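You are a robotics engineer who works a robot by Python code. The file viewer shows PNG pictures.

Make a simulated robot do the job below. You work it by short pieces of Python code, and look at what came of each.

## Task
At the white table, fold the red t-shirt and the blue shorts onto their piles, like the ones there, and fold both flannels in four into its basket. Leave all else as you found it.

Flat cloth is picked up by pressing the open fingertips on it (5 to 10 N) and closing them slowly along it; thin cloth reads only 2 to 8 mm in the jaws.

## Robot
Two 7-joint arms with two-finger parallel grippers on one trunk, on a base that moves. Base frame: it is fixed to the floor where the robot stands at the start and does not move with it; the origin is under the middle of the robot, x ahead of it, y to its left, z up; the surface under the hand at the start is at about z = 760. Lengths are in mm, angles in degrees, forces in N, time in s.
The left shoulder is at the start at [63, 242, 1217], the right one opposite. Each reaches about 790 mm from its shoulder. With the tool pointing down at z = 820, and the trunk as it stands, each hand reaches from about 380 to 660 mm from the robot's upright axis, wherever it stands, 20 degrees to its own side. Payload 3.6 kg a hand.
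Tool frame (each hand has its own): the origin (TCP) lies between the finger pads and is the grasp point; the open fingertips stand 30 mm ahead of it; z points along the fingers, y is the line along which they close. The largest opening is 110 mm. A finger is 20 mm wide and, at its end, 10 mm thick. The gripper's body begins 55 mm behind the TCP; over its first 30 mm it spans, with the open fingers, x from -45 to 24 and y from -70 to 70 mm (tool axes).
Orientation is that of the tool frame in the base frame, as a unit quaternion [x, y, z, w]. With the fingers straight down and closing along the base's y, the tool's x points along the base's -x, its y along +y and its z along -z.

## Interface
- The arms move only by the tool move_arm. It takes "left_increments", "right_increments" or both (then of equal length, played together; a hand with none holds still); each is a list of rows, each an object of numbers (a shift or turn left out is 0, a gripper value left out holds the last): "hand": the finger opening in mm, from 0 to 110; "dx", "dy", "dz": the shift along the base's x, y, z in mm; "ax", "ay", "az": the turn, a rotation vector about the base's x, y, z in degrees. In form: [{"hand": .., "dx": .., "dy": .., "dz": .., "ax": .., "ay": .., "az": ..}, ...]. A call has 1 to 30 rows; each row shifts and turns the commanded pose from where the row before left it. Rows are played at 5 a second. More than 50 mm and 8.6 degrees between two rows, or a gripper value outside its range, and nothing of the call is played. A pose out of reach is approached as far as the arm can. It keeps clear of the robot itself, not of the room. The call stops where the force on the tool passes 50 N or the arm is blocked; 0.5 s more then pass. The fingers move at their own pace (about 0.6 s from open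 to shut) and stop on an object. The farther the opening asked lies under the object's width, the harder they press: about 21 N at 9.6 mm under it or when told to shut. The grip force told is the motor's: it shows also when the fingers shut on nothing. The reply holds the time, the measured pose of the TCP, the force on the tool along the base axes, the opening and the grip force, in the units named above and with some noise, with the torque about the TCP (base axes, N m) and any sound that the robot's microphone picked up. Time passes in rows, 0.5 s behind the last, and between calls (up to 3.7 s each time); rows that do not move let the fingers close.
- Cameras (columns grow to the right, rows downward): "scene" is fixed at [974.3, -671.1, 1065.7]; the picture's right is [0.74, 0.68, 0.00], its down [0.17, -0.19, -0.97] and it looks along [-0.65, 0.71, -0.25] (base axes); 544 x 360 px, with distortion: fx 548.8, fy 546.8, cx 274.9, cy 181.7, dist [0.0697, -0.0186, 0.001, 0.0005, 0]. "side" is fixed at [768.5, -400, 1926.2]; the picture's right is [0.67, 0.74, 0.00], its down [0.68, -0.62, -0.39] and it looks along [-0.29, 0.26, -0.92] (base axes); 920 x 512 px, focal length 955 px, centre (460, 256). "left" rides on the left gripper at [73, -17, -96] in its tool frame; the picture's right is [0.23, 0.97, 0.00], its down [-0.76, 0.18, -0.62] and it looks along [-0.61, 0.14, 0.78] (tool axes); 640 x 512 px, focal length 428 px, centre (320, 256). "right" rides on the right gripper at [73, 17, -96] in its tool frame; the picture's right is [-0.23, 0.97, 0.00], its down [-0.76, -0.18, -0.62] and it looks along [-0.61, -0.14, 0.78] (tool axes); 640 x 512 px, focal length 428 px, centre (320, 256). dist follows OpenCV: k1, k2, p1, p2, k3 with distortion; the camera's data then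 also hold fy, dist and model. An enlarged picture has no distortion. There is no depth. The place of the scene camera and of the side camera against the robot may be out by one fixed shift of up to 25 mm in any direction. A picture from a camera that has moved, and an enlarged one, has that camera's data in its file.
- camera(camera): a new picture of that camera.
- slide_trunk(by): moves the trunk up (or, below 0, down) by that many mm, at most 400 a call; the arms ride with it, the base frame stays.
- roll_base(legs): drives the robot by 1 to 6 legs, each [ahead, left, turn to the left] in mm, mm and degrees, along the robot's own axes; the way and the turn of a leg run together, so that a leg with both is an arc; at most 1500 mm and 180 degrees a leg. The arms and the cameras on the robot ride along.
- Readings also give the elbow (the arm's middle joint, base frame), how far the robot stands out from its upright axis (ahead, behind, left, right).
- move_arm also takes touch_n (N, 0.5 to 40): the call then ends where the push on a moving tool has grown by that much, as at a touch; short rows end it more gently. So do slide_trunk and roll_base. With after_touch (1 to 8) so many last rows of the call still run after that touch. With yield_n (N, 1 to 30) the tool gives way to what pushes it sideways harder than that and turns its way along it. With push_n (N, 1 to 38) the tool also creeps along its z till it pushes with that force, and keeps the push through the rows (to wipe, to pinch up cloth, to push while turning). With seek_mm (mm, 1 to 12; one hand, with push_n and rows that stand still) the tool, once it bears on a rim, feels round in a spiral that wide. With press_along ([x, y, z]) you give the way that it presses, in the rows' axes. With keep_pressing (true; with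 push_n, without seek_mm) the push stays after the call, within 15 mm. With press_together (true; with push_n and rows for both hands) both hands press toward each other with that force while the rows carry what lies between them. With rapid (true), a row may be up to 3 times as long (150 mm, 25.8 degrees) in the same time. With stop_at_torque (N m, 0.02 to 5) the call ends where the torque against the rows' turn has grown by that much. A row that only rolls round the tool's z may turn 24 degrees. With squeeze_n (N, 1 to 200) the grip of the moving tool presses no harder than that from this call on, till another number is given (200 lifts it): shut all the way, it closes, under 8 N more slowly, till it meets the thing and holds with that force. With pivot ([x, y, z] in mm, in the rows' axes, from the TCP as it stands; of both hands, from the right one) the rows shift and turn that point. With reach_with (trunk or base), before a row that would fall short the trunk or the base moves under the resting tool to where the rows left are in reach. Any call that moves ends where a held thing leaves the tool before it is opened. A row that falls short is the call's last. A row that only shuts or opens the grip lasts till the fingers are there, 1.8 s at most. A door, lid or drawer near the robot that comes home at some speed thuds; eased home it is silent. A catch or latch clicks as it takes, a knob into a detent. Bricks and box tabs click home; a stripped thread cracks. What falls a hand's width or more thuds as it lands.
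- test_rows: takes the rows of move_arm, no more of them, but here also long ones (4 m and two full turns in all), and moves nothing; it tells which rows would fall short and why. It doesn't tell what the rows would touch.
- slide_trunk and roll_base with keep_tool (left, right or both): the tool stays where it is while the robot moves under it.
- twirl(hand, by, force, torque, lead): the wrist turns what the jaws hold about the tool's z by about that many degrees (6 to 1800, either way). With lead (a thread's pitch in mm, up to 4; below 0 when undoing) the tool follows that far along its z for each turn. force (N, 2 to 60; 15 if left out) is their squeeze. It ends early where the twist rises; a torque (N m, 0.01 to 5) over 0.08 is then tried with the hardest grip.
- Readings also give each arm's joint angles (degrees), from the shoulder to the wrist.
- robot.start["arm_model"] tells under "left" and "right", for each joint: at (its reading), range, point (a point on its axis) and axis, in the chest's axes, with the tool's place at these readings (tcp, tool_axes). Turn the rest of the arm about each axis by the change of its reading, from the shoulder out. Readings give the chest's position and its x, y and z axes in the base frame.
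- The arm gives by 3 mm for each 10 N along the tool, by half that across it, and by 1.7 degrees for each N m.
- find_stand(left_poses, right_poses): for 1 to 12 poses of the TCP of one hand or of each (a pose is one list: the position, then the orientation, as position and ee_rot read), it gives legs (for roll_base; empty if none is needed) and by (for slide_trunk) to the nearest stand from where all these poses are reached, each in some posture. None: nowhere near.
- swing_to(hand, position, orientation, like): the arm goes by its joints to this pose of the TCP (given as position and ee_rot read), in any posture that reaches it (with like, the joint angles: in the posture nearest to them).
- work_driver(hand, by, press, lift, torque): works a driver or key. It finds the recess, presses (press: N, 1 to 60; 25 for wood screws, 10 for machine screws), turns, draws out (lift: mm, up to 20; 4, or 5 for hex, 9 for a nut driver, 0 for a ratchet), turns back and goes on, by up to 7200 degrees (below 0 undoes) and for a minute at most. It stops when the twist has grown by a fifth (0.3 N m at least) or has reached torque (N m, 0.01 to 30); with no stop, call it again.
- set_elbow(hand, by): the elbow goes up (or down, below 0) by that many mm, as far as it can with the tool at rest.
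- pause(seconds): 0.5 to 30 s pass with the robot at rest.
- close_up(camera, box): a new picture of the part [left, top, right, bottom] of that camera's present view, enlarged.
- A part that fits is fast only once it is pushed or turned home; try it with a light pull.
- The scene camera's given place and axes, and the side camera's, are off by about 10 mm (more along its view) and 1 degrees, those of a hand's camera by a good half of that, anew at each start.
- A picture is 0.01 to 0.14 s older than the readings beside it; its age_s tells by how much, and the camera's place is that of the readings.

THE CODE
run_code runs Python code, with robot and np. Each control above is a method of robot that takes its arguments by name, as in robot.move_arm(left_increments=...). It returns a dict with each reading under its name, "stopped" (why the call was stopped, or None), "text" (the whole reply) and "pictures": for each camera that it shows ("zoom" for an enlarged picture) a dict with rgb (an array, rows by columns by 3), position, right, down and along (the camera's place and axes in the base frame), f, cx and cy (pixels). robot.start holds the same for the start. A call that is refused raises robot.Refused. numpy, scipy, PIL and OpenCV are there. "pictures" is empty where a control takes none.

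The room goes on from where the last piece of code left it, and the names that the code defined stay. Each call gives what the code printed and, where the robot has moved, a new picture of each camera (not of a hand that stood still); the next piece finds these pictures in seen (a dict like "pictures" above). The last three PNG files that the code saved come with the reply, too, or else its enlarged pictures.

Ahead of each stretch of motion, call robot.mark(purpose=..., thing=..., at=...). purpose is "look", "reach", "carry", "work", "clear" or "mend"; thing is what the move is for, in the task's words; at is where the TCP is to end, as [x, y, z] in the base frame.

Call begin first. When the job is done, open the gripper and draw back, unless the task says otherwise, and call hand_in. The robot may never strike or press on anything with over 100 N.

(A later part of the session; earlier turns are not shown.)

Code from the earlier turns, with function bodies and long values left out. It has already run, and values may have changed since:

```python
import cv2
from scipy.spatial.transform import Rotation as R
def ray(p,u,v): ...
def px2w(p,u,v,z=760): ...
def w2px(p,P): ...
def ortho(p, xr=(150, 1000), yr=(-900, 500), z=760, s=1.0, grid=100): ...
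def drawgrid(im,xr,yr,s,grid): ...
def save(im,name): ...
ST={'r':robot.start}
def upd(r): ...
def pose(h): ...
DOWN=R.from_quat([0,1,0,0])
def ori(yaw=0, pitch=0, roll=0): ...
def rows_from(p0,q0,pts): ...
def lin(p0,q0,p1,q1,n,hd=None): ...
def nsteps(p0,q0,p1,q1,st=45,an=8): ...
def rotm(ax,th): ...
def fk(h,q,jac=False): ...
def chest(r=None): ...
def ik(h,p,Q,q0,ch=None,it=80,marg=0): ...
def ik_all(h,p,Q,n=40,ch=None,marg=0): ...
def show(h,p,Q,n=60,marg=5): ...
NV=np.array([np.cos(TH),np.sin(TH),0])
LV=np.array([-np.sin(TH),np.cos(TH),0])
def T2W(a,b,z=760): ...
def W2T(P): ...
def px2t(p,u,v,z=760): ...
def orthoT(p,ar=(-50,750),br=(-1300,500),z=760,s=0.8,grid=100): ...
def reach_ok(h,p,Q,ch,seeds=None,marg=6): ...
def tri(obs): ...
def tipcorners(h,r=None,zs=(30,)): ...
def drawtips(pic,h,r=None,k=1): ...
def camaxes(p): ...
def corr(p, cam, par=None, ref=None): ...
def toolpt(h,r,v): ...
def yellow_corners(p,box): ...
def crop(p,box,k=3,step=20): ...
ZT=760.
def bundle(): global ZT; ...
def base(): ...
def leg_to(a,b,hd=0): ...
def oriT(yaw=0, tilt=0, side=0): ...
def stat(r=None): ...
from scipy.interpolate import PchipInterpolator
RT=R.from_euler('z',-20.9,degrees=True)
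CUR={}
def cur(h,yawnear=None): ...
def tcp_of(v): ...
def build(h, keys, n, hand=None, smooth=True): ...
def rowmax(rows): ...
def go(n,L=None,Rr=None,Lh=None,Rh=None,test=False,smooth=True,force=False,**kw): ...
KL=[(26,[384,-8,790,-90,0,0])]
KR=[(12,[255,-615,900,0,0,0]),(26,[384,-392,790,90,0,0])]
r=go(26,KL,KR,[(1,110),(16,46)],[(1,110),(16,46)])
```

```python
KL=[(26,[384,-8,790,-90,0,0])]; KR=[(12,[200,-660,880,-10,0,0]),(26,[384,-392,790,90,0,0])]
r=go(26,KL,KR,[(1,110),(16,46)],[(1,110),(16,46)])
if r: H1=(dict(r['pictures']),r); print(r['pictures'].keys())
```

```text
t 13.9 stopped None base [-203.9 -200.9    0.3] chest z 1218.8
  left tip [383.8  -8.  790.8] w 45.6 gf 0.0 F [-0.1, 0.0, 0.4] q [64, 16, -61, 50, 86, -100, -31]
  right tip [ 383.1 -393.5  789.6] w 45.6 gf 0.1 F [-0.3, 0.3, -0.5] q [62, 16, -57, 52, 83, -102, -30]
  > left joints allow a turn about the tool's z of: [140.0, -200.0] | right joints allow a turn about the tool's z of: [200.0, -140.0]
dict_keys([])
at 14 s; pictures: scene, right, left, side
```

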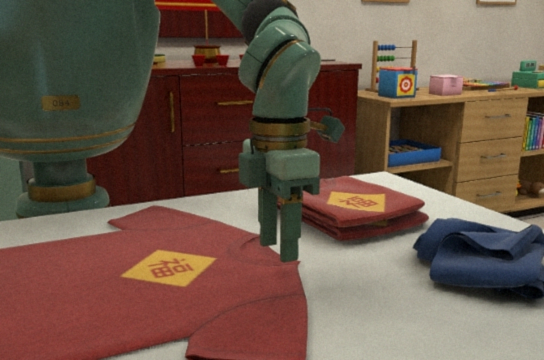

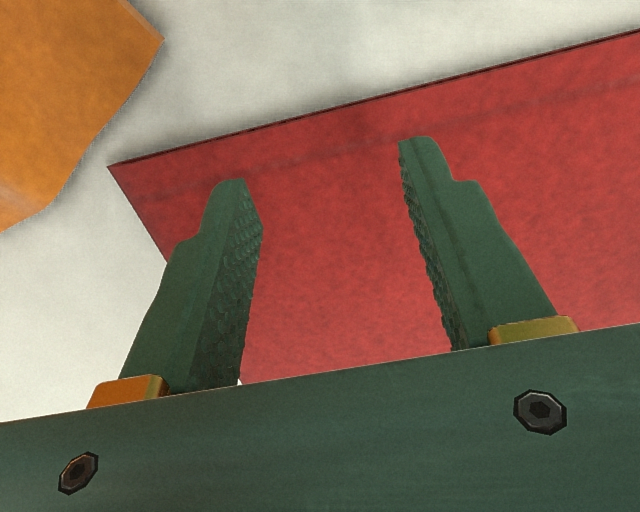

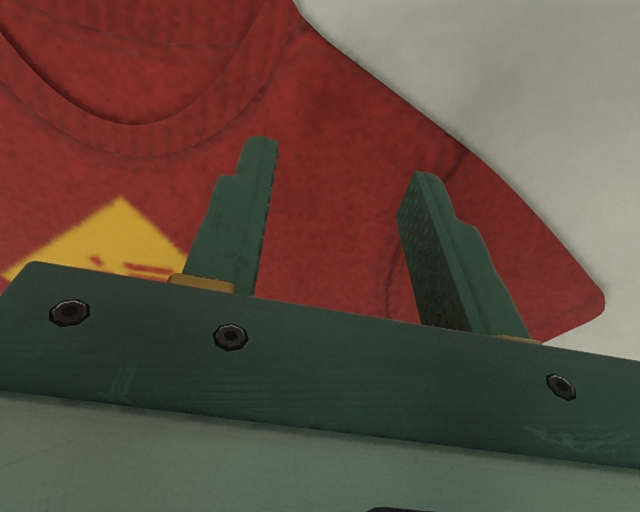

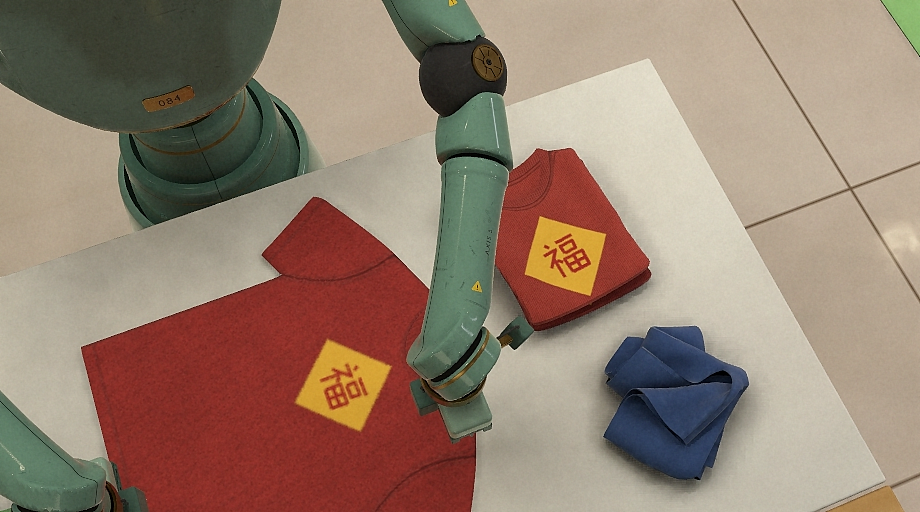

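```python
H1=(dict(seen),ST['r'])
def C(cam,pics=None): return corr((pics or seen)[cam],cam)
def marktips(im,ar,br,s,hands=('left','right')):
    for h in hands:
        T=np.array([W2T(x) for x in tipcorners(h)]); uv=np.c_[(br[1]-T[:,1])*s,(ar[1]-T[:,0])*s]
        for j in (0,4): cv2.polylines(im,[np.round(uv[j:j+4]).astype(np.int32)],True,(255,0,255),1)
    return im
def top(cam,ar,br,z=None,s=2,grid=50,pics=None,tips=True):
    im=orthoT(C(cam,pics),ar,br,ZT+4 if z is None else z,s,grid)
    return marktips(im,ar,br,s) if tips else im
save(np.hstack([top('left',(250,600),(-200,80)),top('right',(250,600),(-480,-200))]),'z1.png')
Zc=robot.close_up(camera='scene',box=[230,190,340,275])['pictures']['zoom']; save(drawtips(corr(Zc,'scene'),'left',k=2),'z2.png')
print(px2t(C('left'),121,197,ZT+4),px2t(C('right'),107,166,ZT+3))
```

```text
[298.6 -54.  759.2] [ 463.6 -405.4  758.2]
at 14 s; pictures: z1.png, z2.png
```

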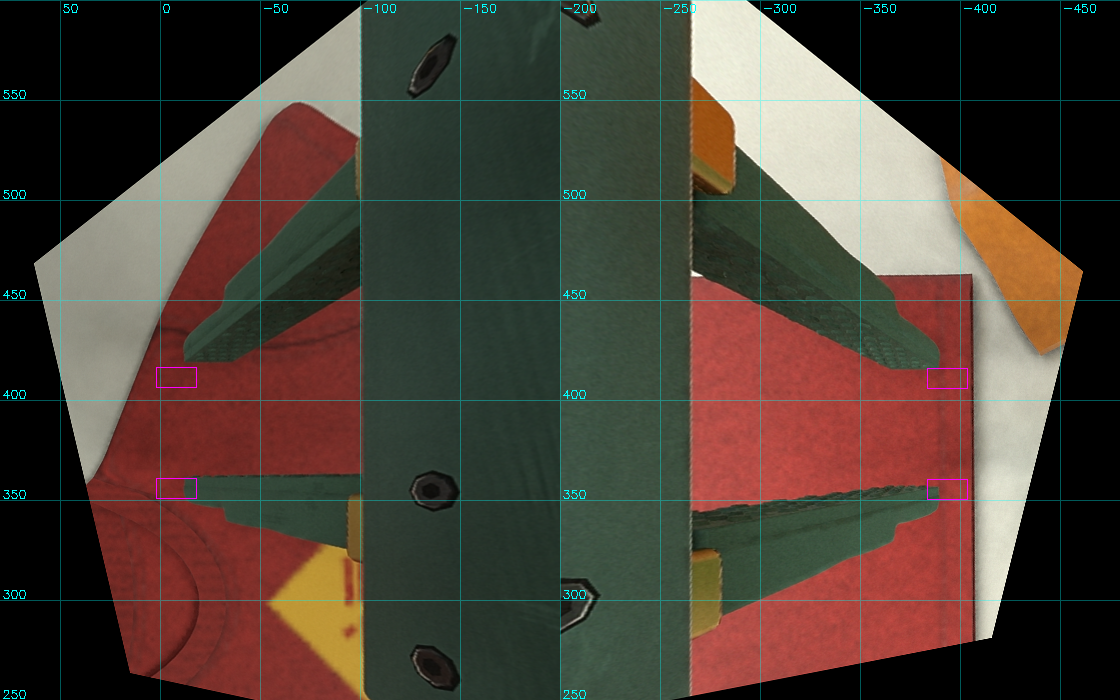

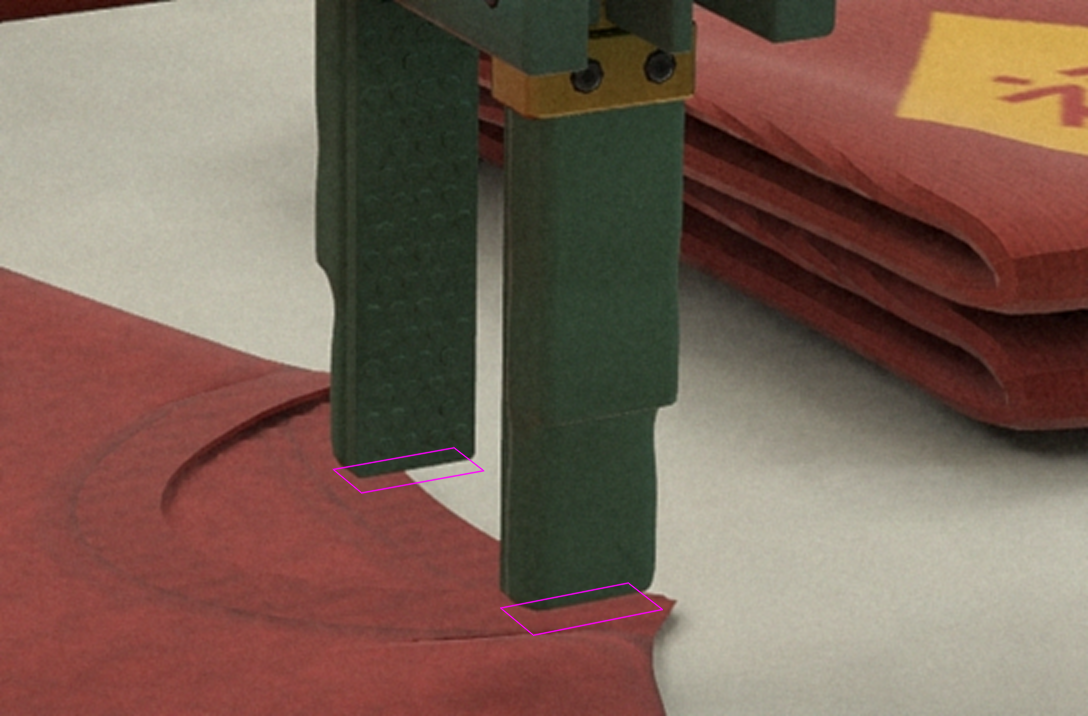

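```python
robot.mark(purpose='reach',thing='red t-shirt',at=T2W(386,-391,786).tolist())
r=go(8,[(3,[386,-8,770,-90,0,0]),(8,[386,-8,746,-90,0,0])],[(3,[386,-391,770,90,0,0]),(8,[386,-391,746,90,0,0])],smooth=False,touch_n=3)
```

```text
t 16.1 stopped stopped in row 7 (right hand): the force on the tool changed by as much as was asked; the commanded pose now lies on the row's line, as far along as the tool got base [-203.9 -200.8    0.3] chest z 1218.7
  left tip [386.   -7.4 758.9] w 45.6 gf 0.1 F [-0.2, 0.0, 0.5] q [64, 12, -61, 41, 82, -93, -38]
  right tip [ 386.2 -390.1  760.1] w 45.6 gf 0.1 F [0.0, 0.2, 1.0] q [62, 13, -57, 43, 79, -95, -37]
  > left joints allow a turn about the tool's z of: [130.0, -210.0] | right joints allow a turn about the tool's z of: [210.0, -130.0] | stopped in row 7 (right hand): the force on the tool changed by as much as was asked; the commanded pose now lies on the row's line, as far along as the tool got
at 16 s; pictures: scene, right, left, side
```

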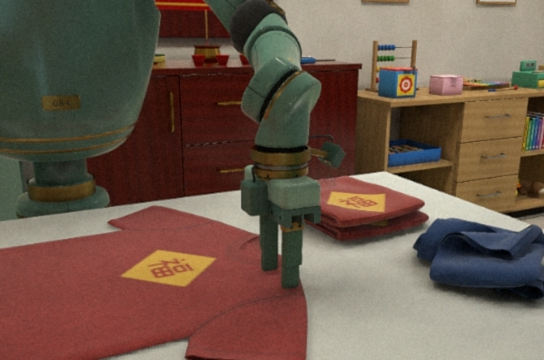

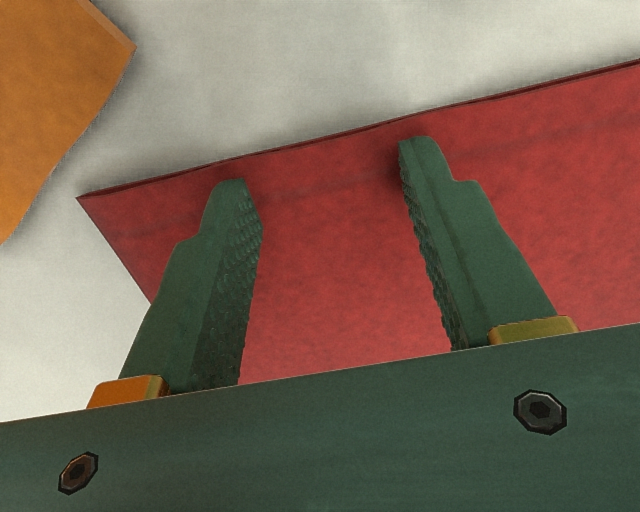

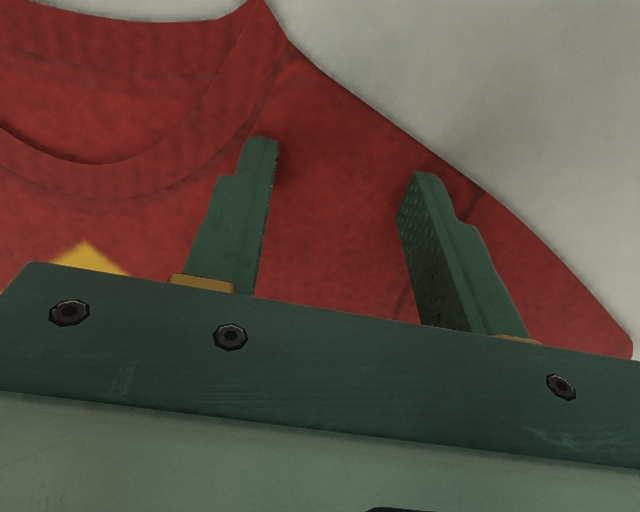

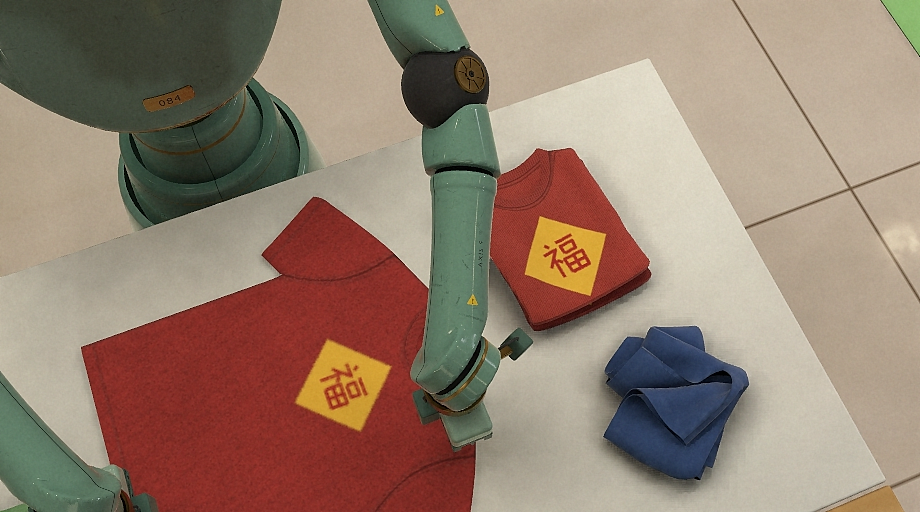

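```python
def pinch(hands,w0,push=8,n=8,wait=4,**kw):
    rows=[{} if False else {'dz':0} for _ in range(wait)]+[{'hand':float(w)} for w in np.linspace(w0,0,n+1)[1:]]
    r=upd(robot.move_arm(**{h+'_increments':[dict(x) for x in rows] for h in hands},push_n=push,**kw)); stat(); return r
robot.mark(purpose='reach',thing='red t-shirt',at=T2W(386,-391,788).tolist())
r=pinch(['left','right'],46)
```

```text
t 24.9 stopped None base [-203.9 -200.8    0.3] chest z 1218.8
  left tip [386.2  -7.8 756.8] w 4.4 gf 14.0 F [-1.8, 1.2, 9.6] q [64, 12, -61, 39, 81, -92, -39]
  right tip [ 386.6 -389.9  759.1] w 8.4 gf 4.7 F [-0.1, 1.4, 7.7] q [62, 12, -57, 42, 78, -95, -38]
  > left joints allow a turn about the tool's z of: [130.0, -210.0] | right joints allow a turn about the tool's z of: [210.0, -130.0]
at 25 s; pictures: scene, right, left, side
```

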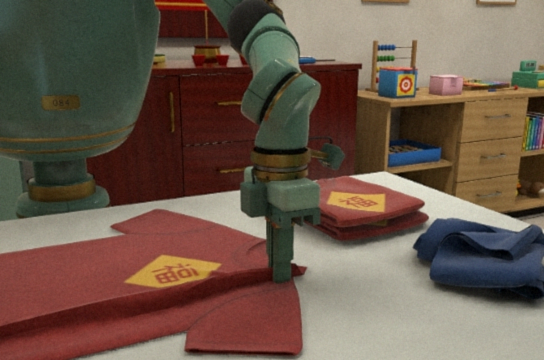

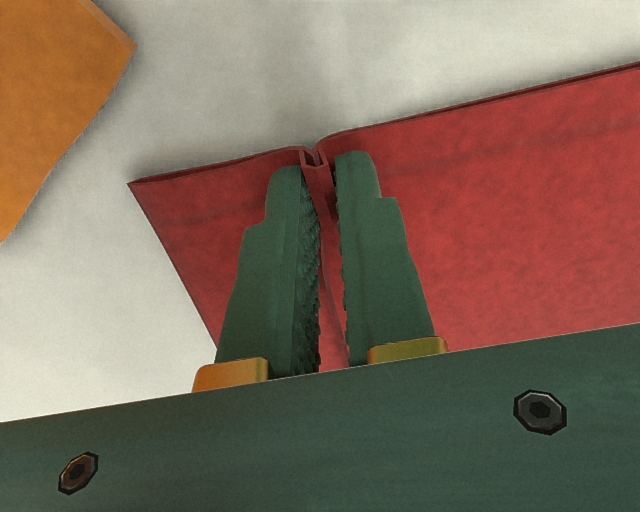

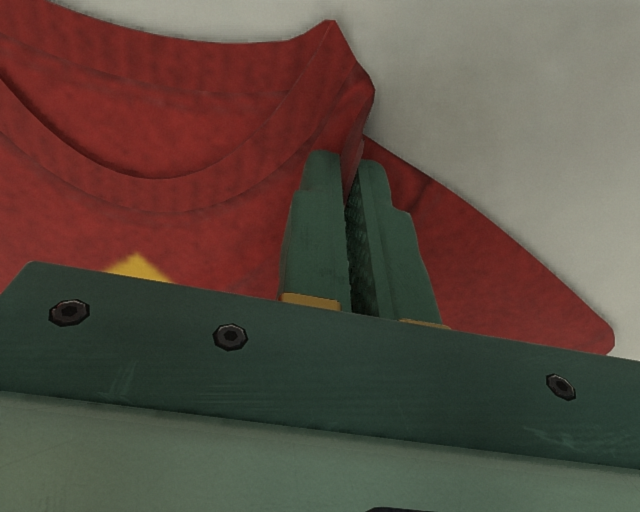

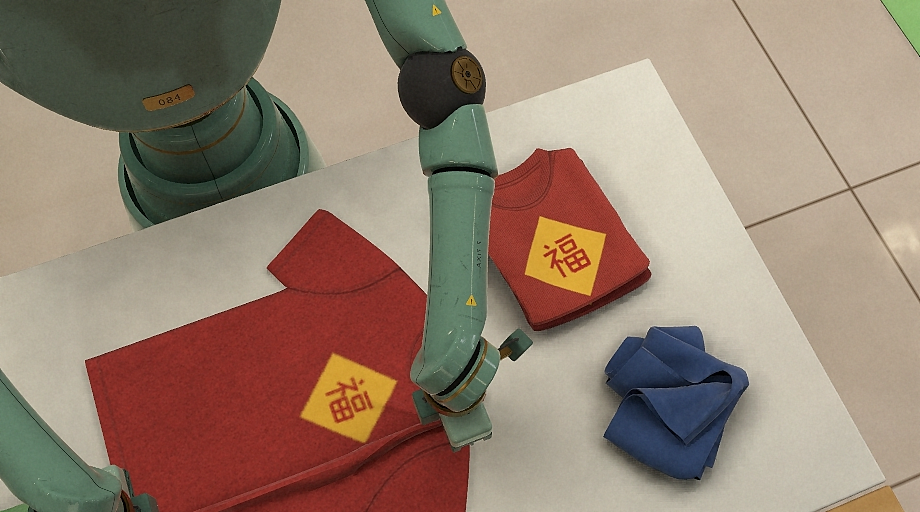

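```python
stat()
z=robot.close_up(camera='right',box=[250,110,390,222])['pictures']['zoom']; save(z['rgb'],'z1.png')
KL=[(8,[390,-8,930,-90,8,0]),(20,[470,0,1135,-90,30,0])]; KR=[(8,[390,-391,930,90,8,0]),(20,[470,-383,1135,90,30,0])]
go(20,KL,KR,test=True)
```

```text
t 24.9 stopped None base [-203.9 -200.8    0.3] chest z 1218.8
  left tip [386.2  -7.8 756.8] w 4.4 gf 14.0 F [-1.8, 1.2, 9.6] q [64, 12, -61, 39, 81, -92, -39]
  right tip [ 386.6 -389.9  759.1] w 8.4 gf 4.7 F [-0.1, 1.4, 7.7] q [62, 12, -57, 42, 78, -95, -38]
  > left joints allow a turn about the tool's z of: [130.0, -210.0] | right joints allow a turn about the tool's z of: [210.0, -130.0]
test {'left_increments': (np.float64(23.3), np.float64(2.3)), 'right_increments': (np.float64(22.9), np.float64(2.3))} every row is in reach
at 25 s; pictures: scene, side, z1.png
```

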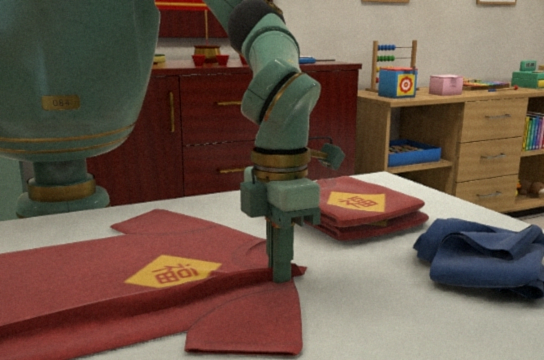

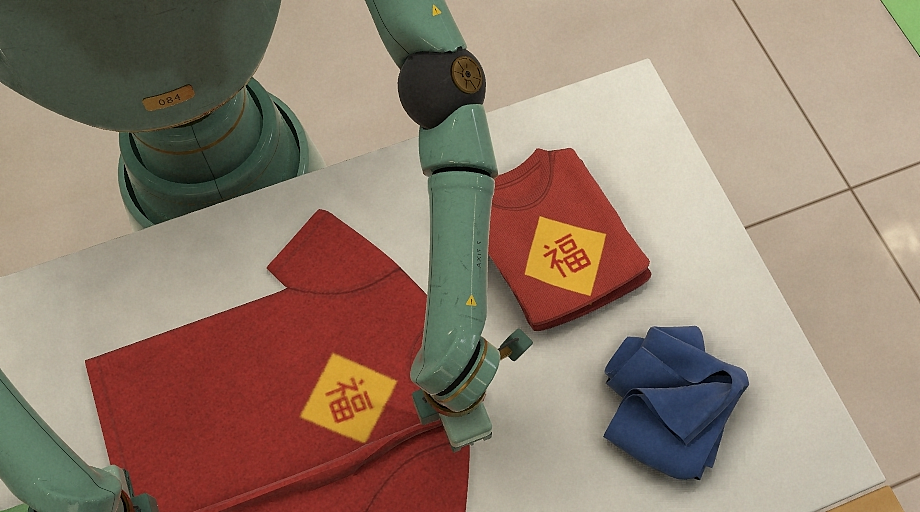

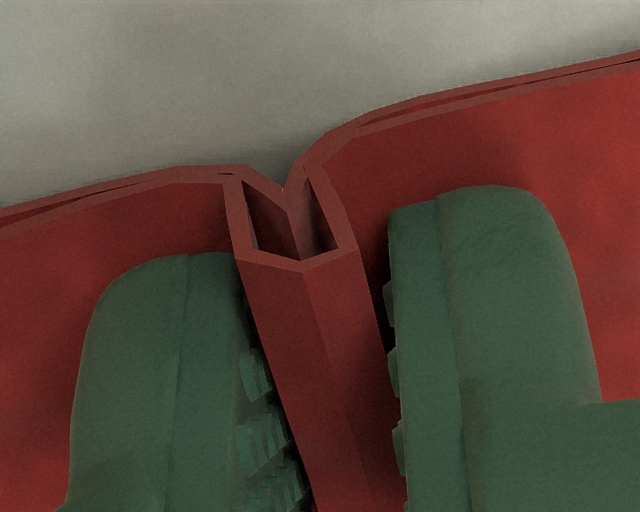

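```python
robot.mark(purpose='work',thing='red t-shirt',at=T2W(455,-383,1150).tolist())
KL=[(3,[386,-8,759,-90,0,0]),(12,[390,-6,930,-90,8,0]),(26,[470,2,1122,-90,28,0])]; KR=[(3,[386.5,-390,761,90,0,0]),(12,[390,-389,930,90,8,0]),(26,[470,-381,1122,90,28,0])]
r=go(26,KL,KR,[(1,0)],[(1,0)])
```

```text
t 31.3 stopped None base [-203.9 -200.8    0.3] chest z 1218.8
  left tip [ 469.6    2.4 1117.8] w 4.0 gf 12.8 F [-0.3, -0.5, 0.1] q [88, 24, -53, 72, 92, -117, -16]
  right tip [ 469.5 -381.5 1118.4] w 3.6 gf 17.4 F [-0.2, 1.0, -0.4] q [86, 21, -50, 72, 90, -121, -13]
  > left joints allow a turn about the tool's z of: [150.0, -190.0] | right joints allow a turn about the tool's z of: [180.0, -160.0]
at 31 s; pictures: scene, right, left, side
```

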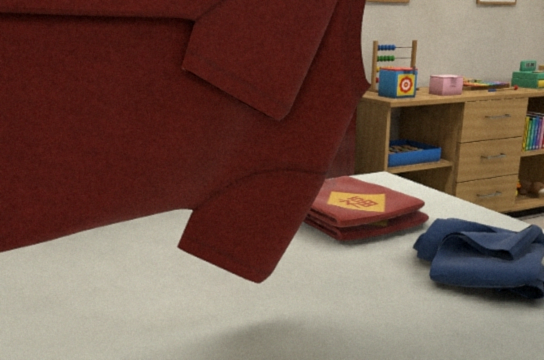

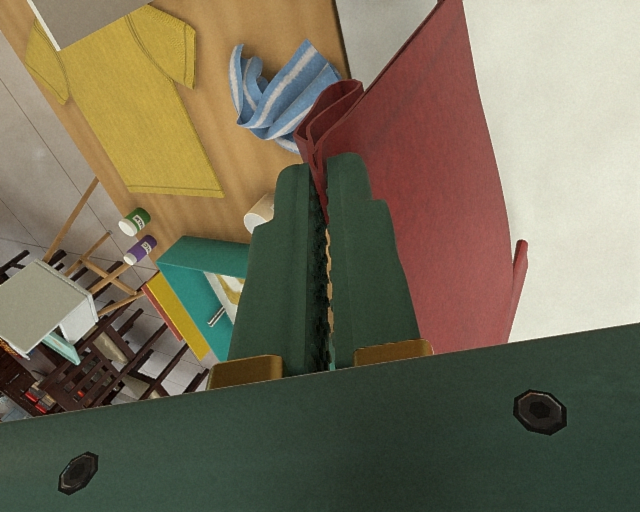

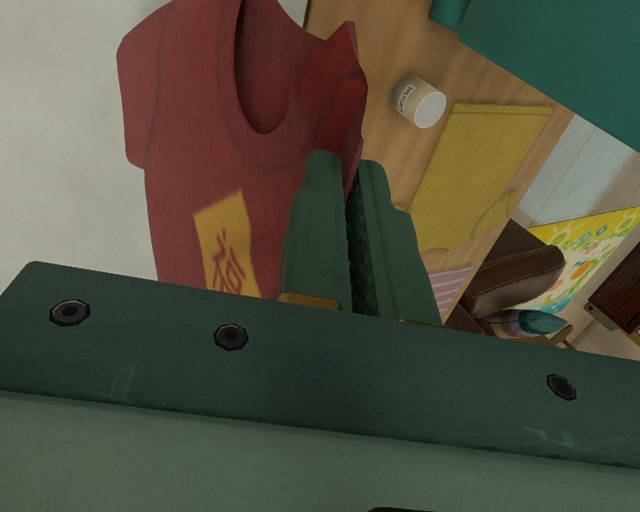

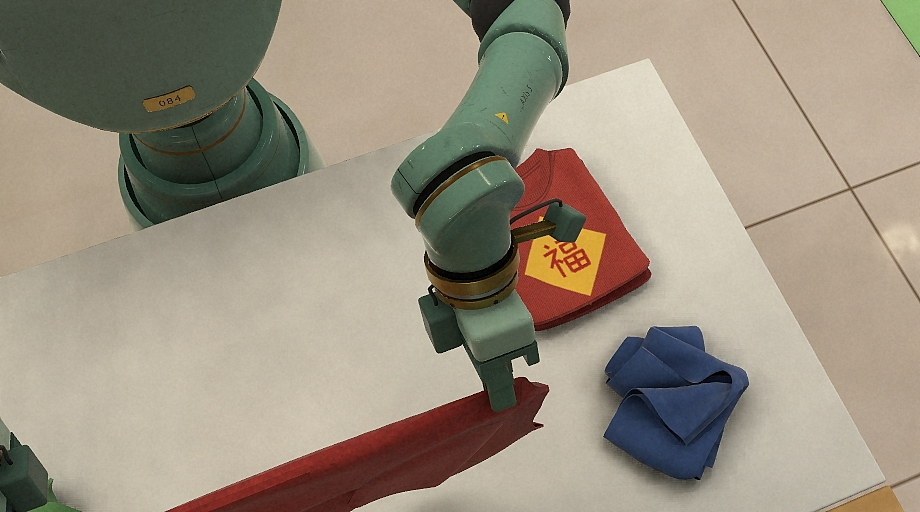

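```python
X,res=tri([(C('scene'),(262,282)),(C('left'),(118,50))]); print(W2T(X),res)
pts=[(4,452,1080,28),(9,375,1015,26),(14,280,940,22),(19,205,875,18),(24,152,815,14),(29,122,770,12)]
KL=[(t,[a,2,z,-90,ti,0]) for t,a,z,ti in pts]; KR=[(t,[a,-381,z,90,ti,0]) for t,a,z,ti in pts]
robot.mark(purpose='work',thing='red t-shirt',at=T2W(116,-381,799).tolist())
r=go(29,KL,KR)
```

```text
[445.6 -60.4 791.6] [1.6 1.6]
t 38.4 stopped None base [-203.9 -200.8    0.3] chest z 1218.0
  left tip [122.5   1.5 770.5] w 4.0 gf 13.0 F [0.0, 0.1, 0.3] q [36, 51, -73, 127, 60, -99, 13]
  right tip [ 121.6 -380.9  770.1] w 3.6 gf 18.5 F [0.2, 0.8, 0.7] q [33, 47, -70, 127, 60, -104, 16]
  > left joints allow a turn about the tool's z of: [210.0, -210.0] | right joints allow a turn about the tool's z of: [210.0, -200.0]
at 38 s; pictures: scene, right, left, side
```

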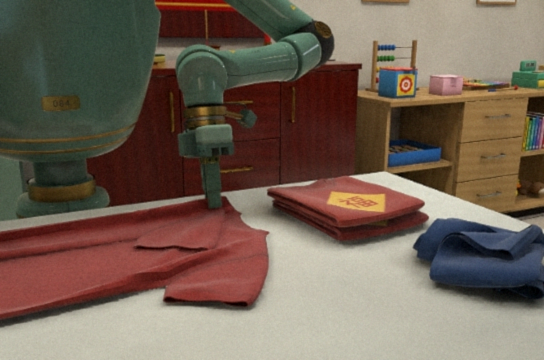

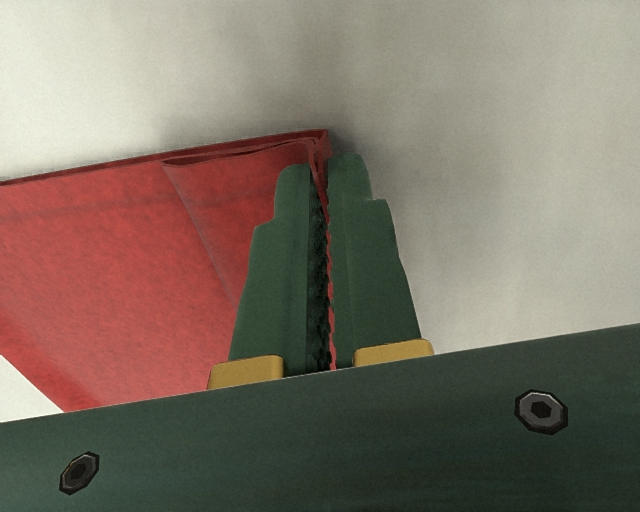

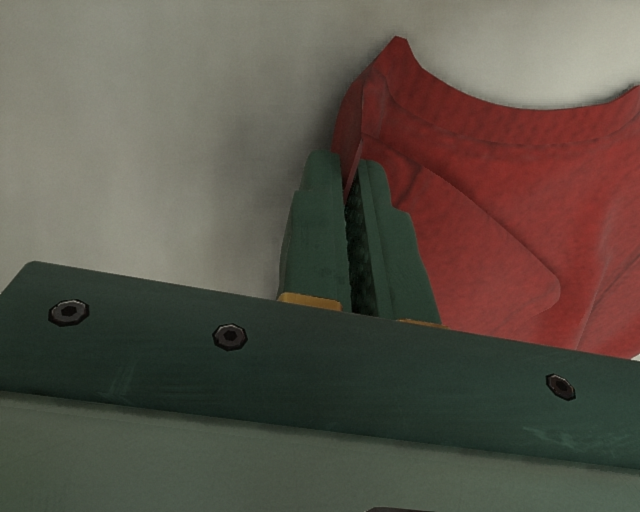

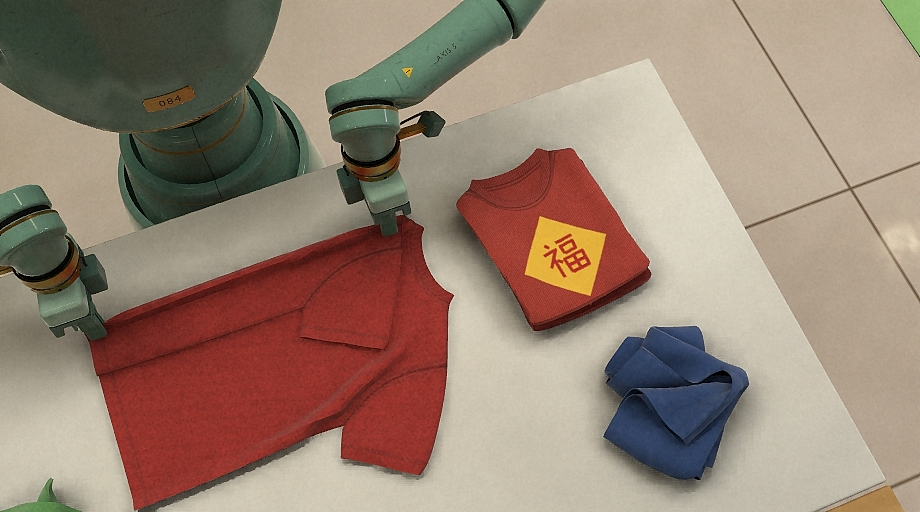

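```python
ZT=756.
save(top('side',(50,520),(-480,120),s=2),'z1.png')
z=robot.close_up(camera='scene',box=[0,170,290,360])['pictures']['zoom']; save(cv2.resize(z['rgb'],None,fx=2,fy=2,interpolation=cv2.INTER_CUBIC),'z2.png')
```

```text
at 38 s; pictures: z1.png, z2.png
```

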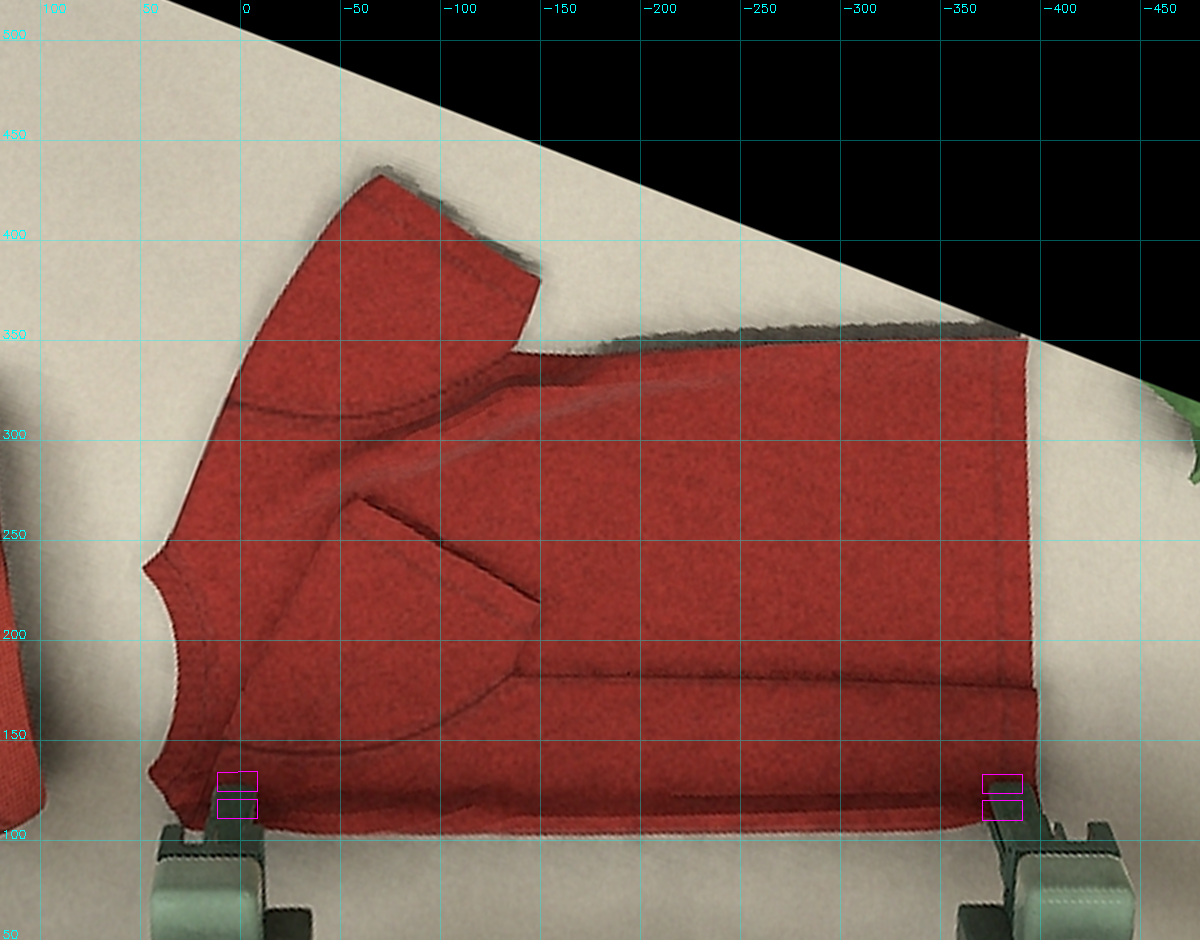

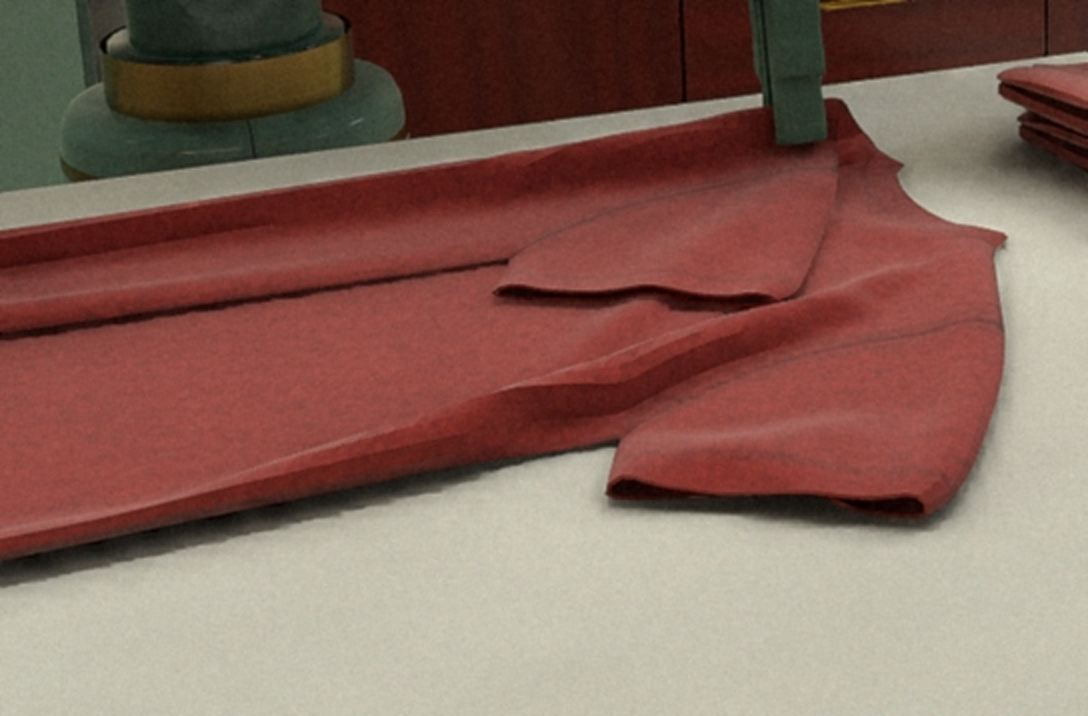

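```python
robot.mark(purpose='clear',thing='red t-shirt',at=T2W(112,-381,845).tolist())
KL=[(3,[118,2,772,-90,12,0]),(7,[114,0,815,-90,10,0])]; KR=[(3,[118,-381,772,90,12,0]),(7,[114,-381,815,90,10,0])]
r=go(7,KL,KR,[(1,14),(3,36)],[(1,14),(3,36)])
robot.mark(purpose='reach',thing='red t-shirt',at=T2W(397,-76,800).tolist())
KL=[(7,[290,-50,825,-90,3,0]),(13,[397,-76,782,-90,0,0])]; KR=[(7,[240,-378,825,90,3,0]),(13,[324,-376,782,90,0,0])]
r=go(13,KL,KR)
save(top('side',(50,520),(-480,120),s=2),'z1.png')
```

```text
t 40.2 stopped None base [-203.9 -200.8    0.3] chest z 1218.0
  left tip [114.6   0.6 815.9] w 36.0 gf 0.0 F [0.2, -0.1, 0.0] q [40, 53, -71, 134, 72, -108, 19]
  right tip [ 114.7 -380.8  815.1] w 35.6 gf 0.1 F [-0.4, 0.1, -0.1] q [37, 48, -68, 134, 73, -114, 23]
  > left joints allow a turn about the tool's z of: [200.0, -200.0] | right joints allow a turn about the tool's z of: [190.0, -200.0]
t 43.3 stopped None base [-203.9 -200.8    0.3] chest z 1219.2
  left tip [396.8 -76.2 781.2] w 36.0 gf 0.1 F [0.1, -0.1, 0.4] q [68, 1, -63, 31, 82, -93, -36]
  right tip [ 324.  -376.1  781.8] w 35.6 gf 0.1 F [-0.2, 0.1, 0.0] q [55, 24, -59, 73, 85, -107, -16]
  > left joints allow a turn about the tool's z of: [130.0, -210.0] | right joints allow a turn about the tool's z of: [190.0, -150.0]
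at 43 s; pictures: scene, right, left, side, z1.png
```

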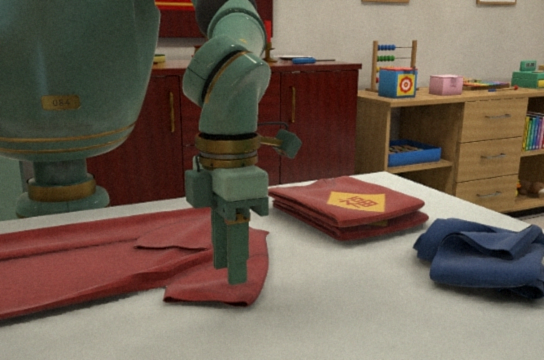

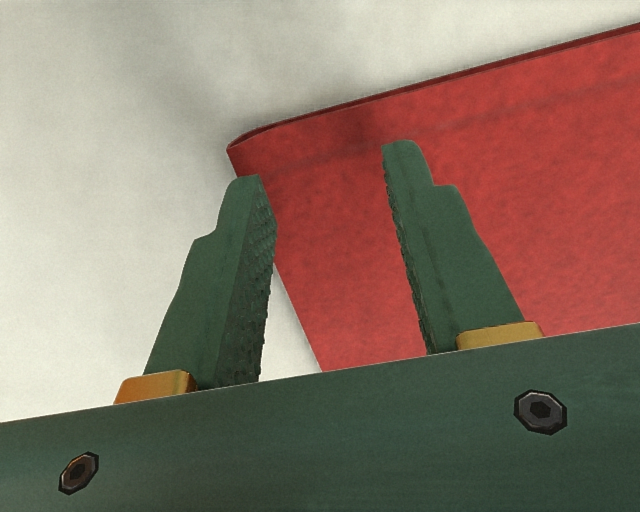

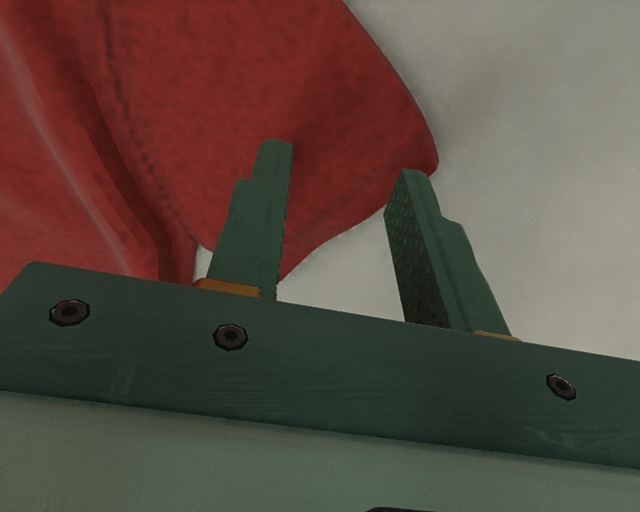

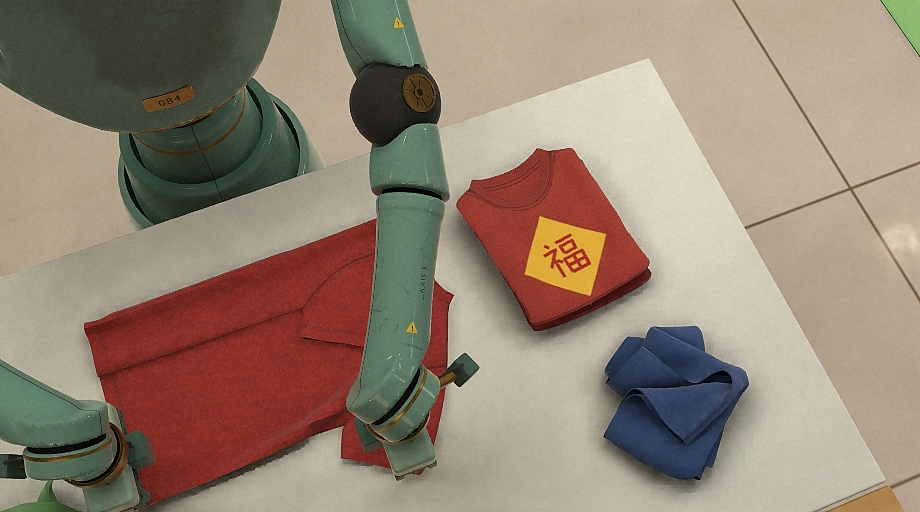

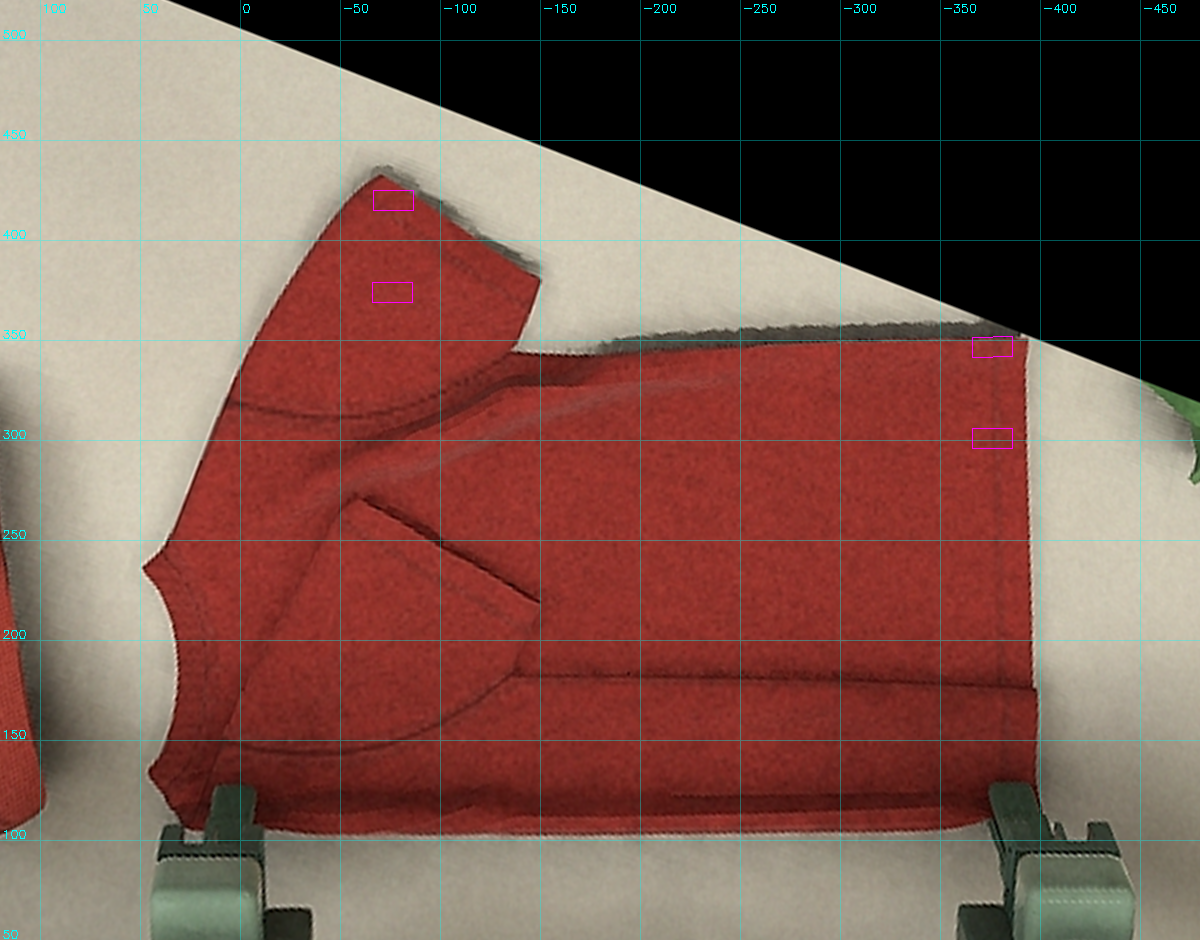

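```python
def fresh(*cams):
    return {c:robot.camera(camera=c)['pictures'][c] for c in (cams or ('side','scene','left','right'))}
save(top('side',(50,520),(-480,120),s=2),'z1.png')
save(np.hstack([top('left',(250,500),(-200,20),s=2.5),top('right',(250,500),(-480,-260),s=2.5)]),'z2.png')
```

```text
at 43 s; pictures: z1.png, z2.png
```

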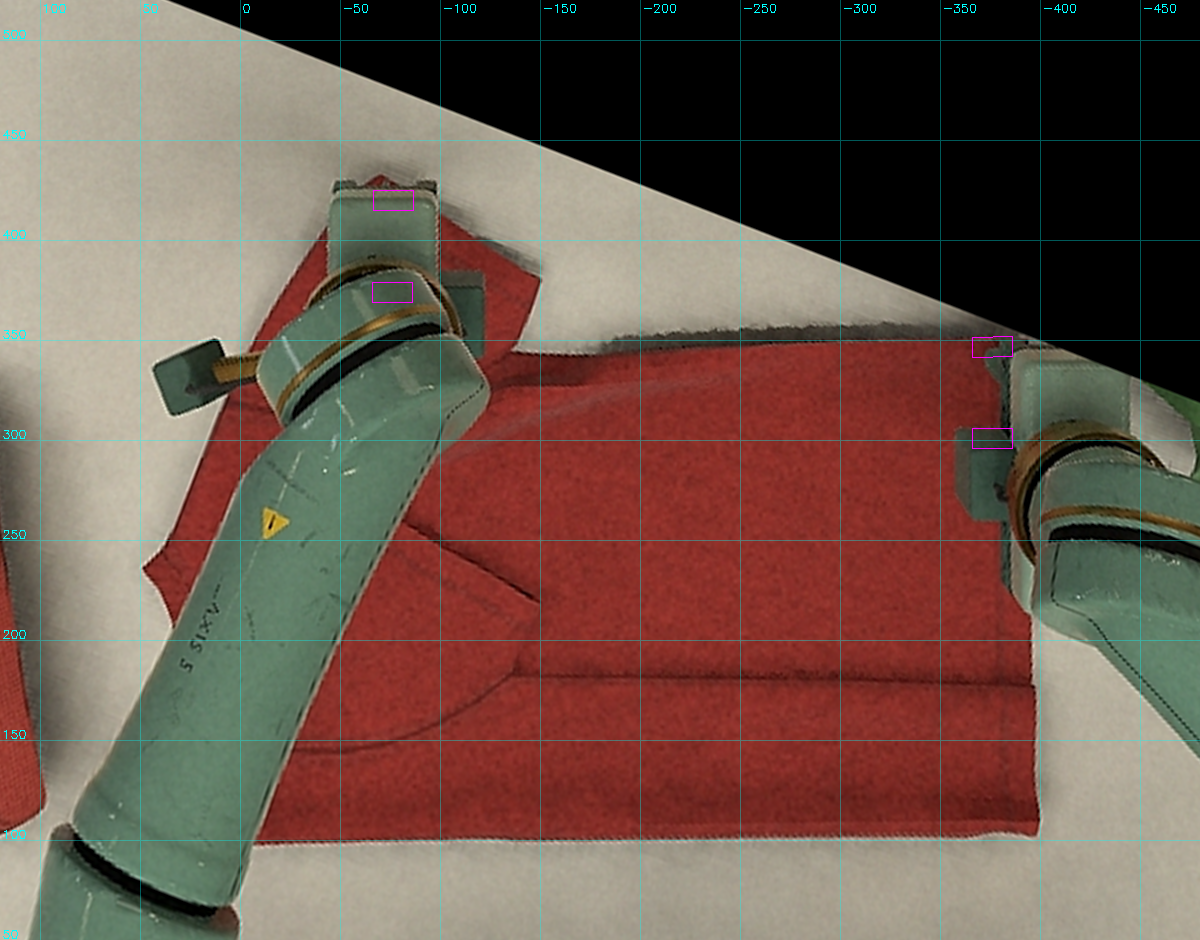

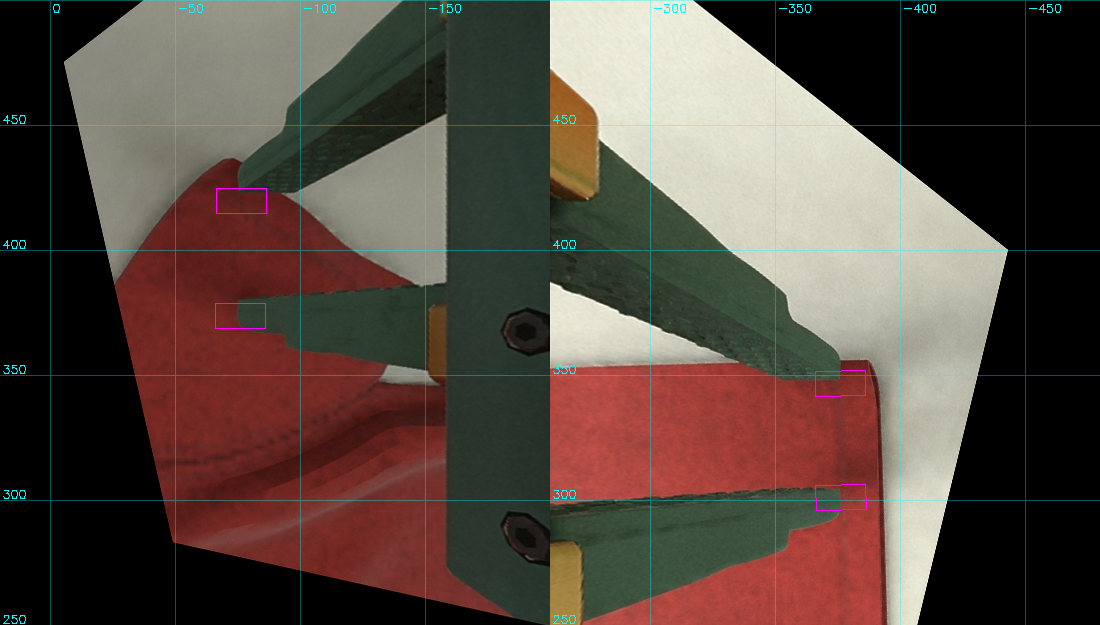

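```python
def pinch2(spec,push=8,n=7,wait=3,tail=2):
    # spec: hand -> (opening now, (da,db) shift of the tool while closing)
    args={}
    for h,(w0,sh) in spec.items():
        d=(NV*sh[0]+LV*sh[1])/n
        args[h+'_increments']=[{'dz':0} for _ in range(wait)]+[{'hand':float(w),'dx':float(d[0]),'dy':float(d[1])} for w in np.linspace(w0,0,n+1)[1:]]+[{'hand':0} for _ in range(tail)]
    r=upd(robot.move_arm(**args,push_n=push)); stat(); return r
robot.mark(purpose='reach',thing='red t-shirt',at=T2W(326,-376,789).tolist())
r=go(4,[(4,[397,-73,759,-90,0,0])],[(4,[326,-376,761,90,0,0])])
if r: r=pinch2({'left':(36,(-8,0)),'right':(36,(-15,0))})
```

```text
t 44.4 stopped None base [-203.9 -200.8    0.3] chest z 1219.2
  left tip [396.6 -73.4 759.4] w 36.0 gf 0.0 F [-0.2, -0.2, 0.5] q [69, -3, -63, 19, 80, -86, -44]
  right tip [ 326.2 -375.7  760.7] w 35.6 gf 0.0 F [-0.3, 0.3, 0.5] q [54, 22, -59, 70, 82, -102, -20]
  > left joints allow a turn about the tool's z of: [130.0, -210.0] | right joints allow a turn about the tool's z of: [190.0, -150.0]
t 47.0 stopped None base [-203.8 -200.9    0.3] chest z 1219.2
  left tip [389.9 -73.4 757.4] w 2.4 gf 19.4 F [1.7, -0.9, 6.9] q [66, 1, -64, 28, 80, -89, -39]
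  right tip [ 312.6 -375.4  759.2] w 5.6 gf 2.1 F [2.2, -0.8, 9.4] q [52, 24, -60, 74, 81, -103, -17]
  > left joints allow a turn about the tool's z of: [130.0, -210.0] | right joints allow a turn about the tool's z of: [190.0, -150.0]
at 47 s; pictures: scene, right, left, side
```

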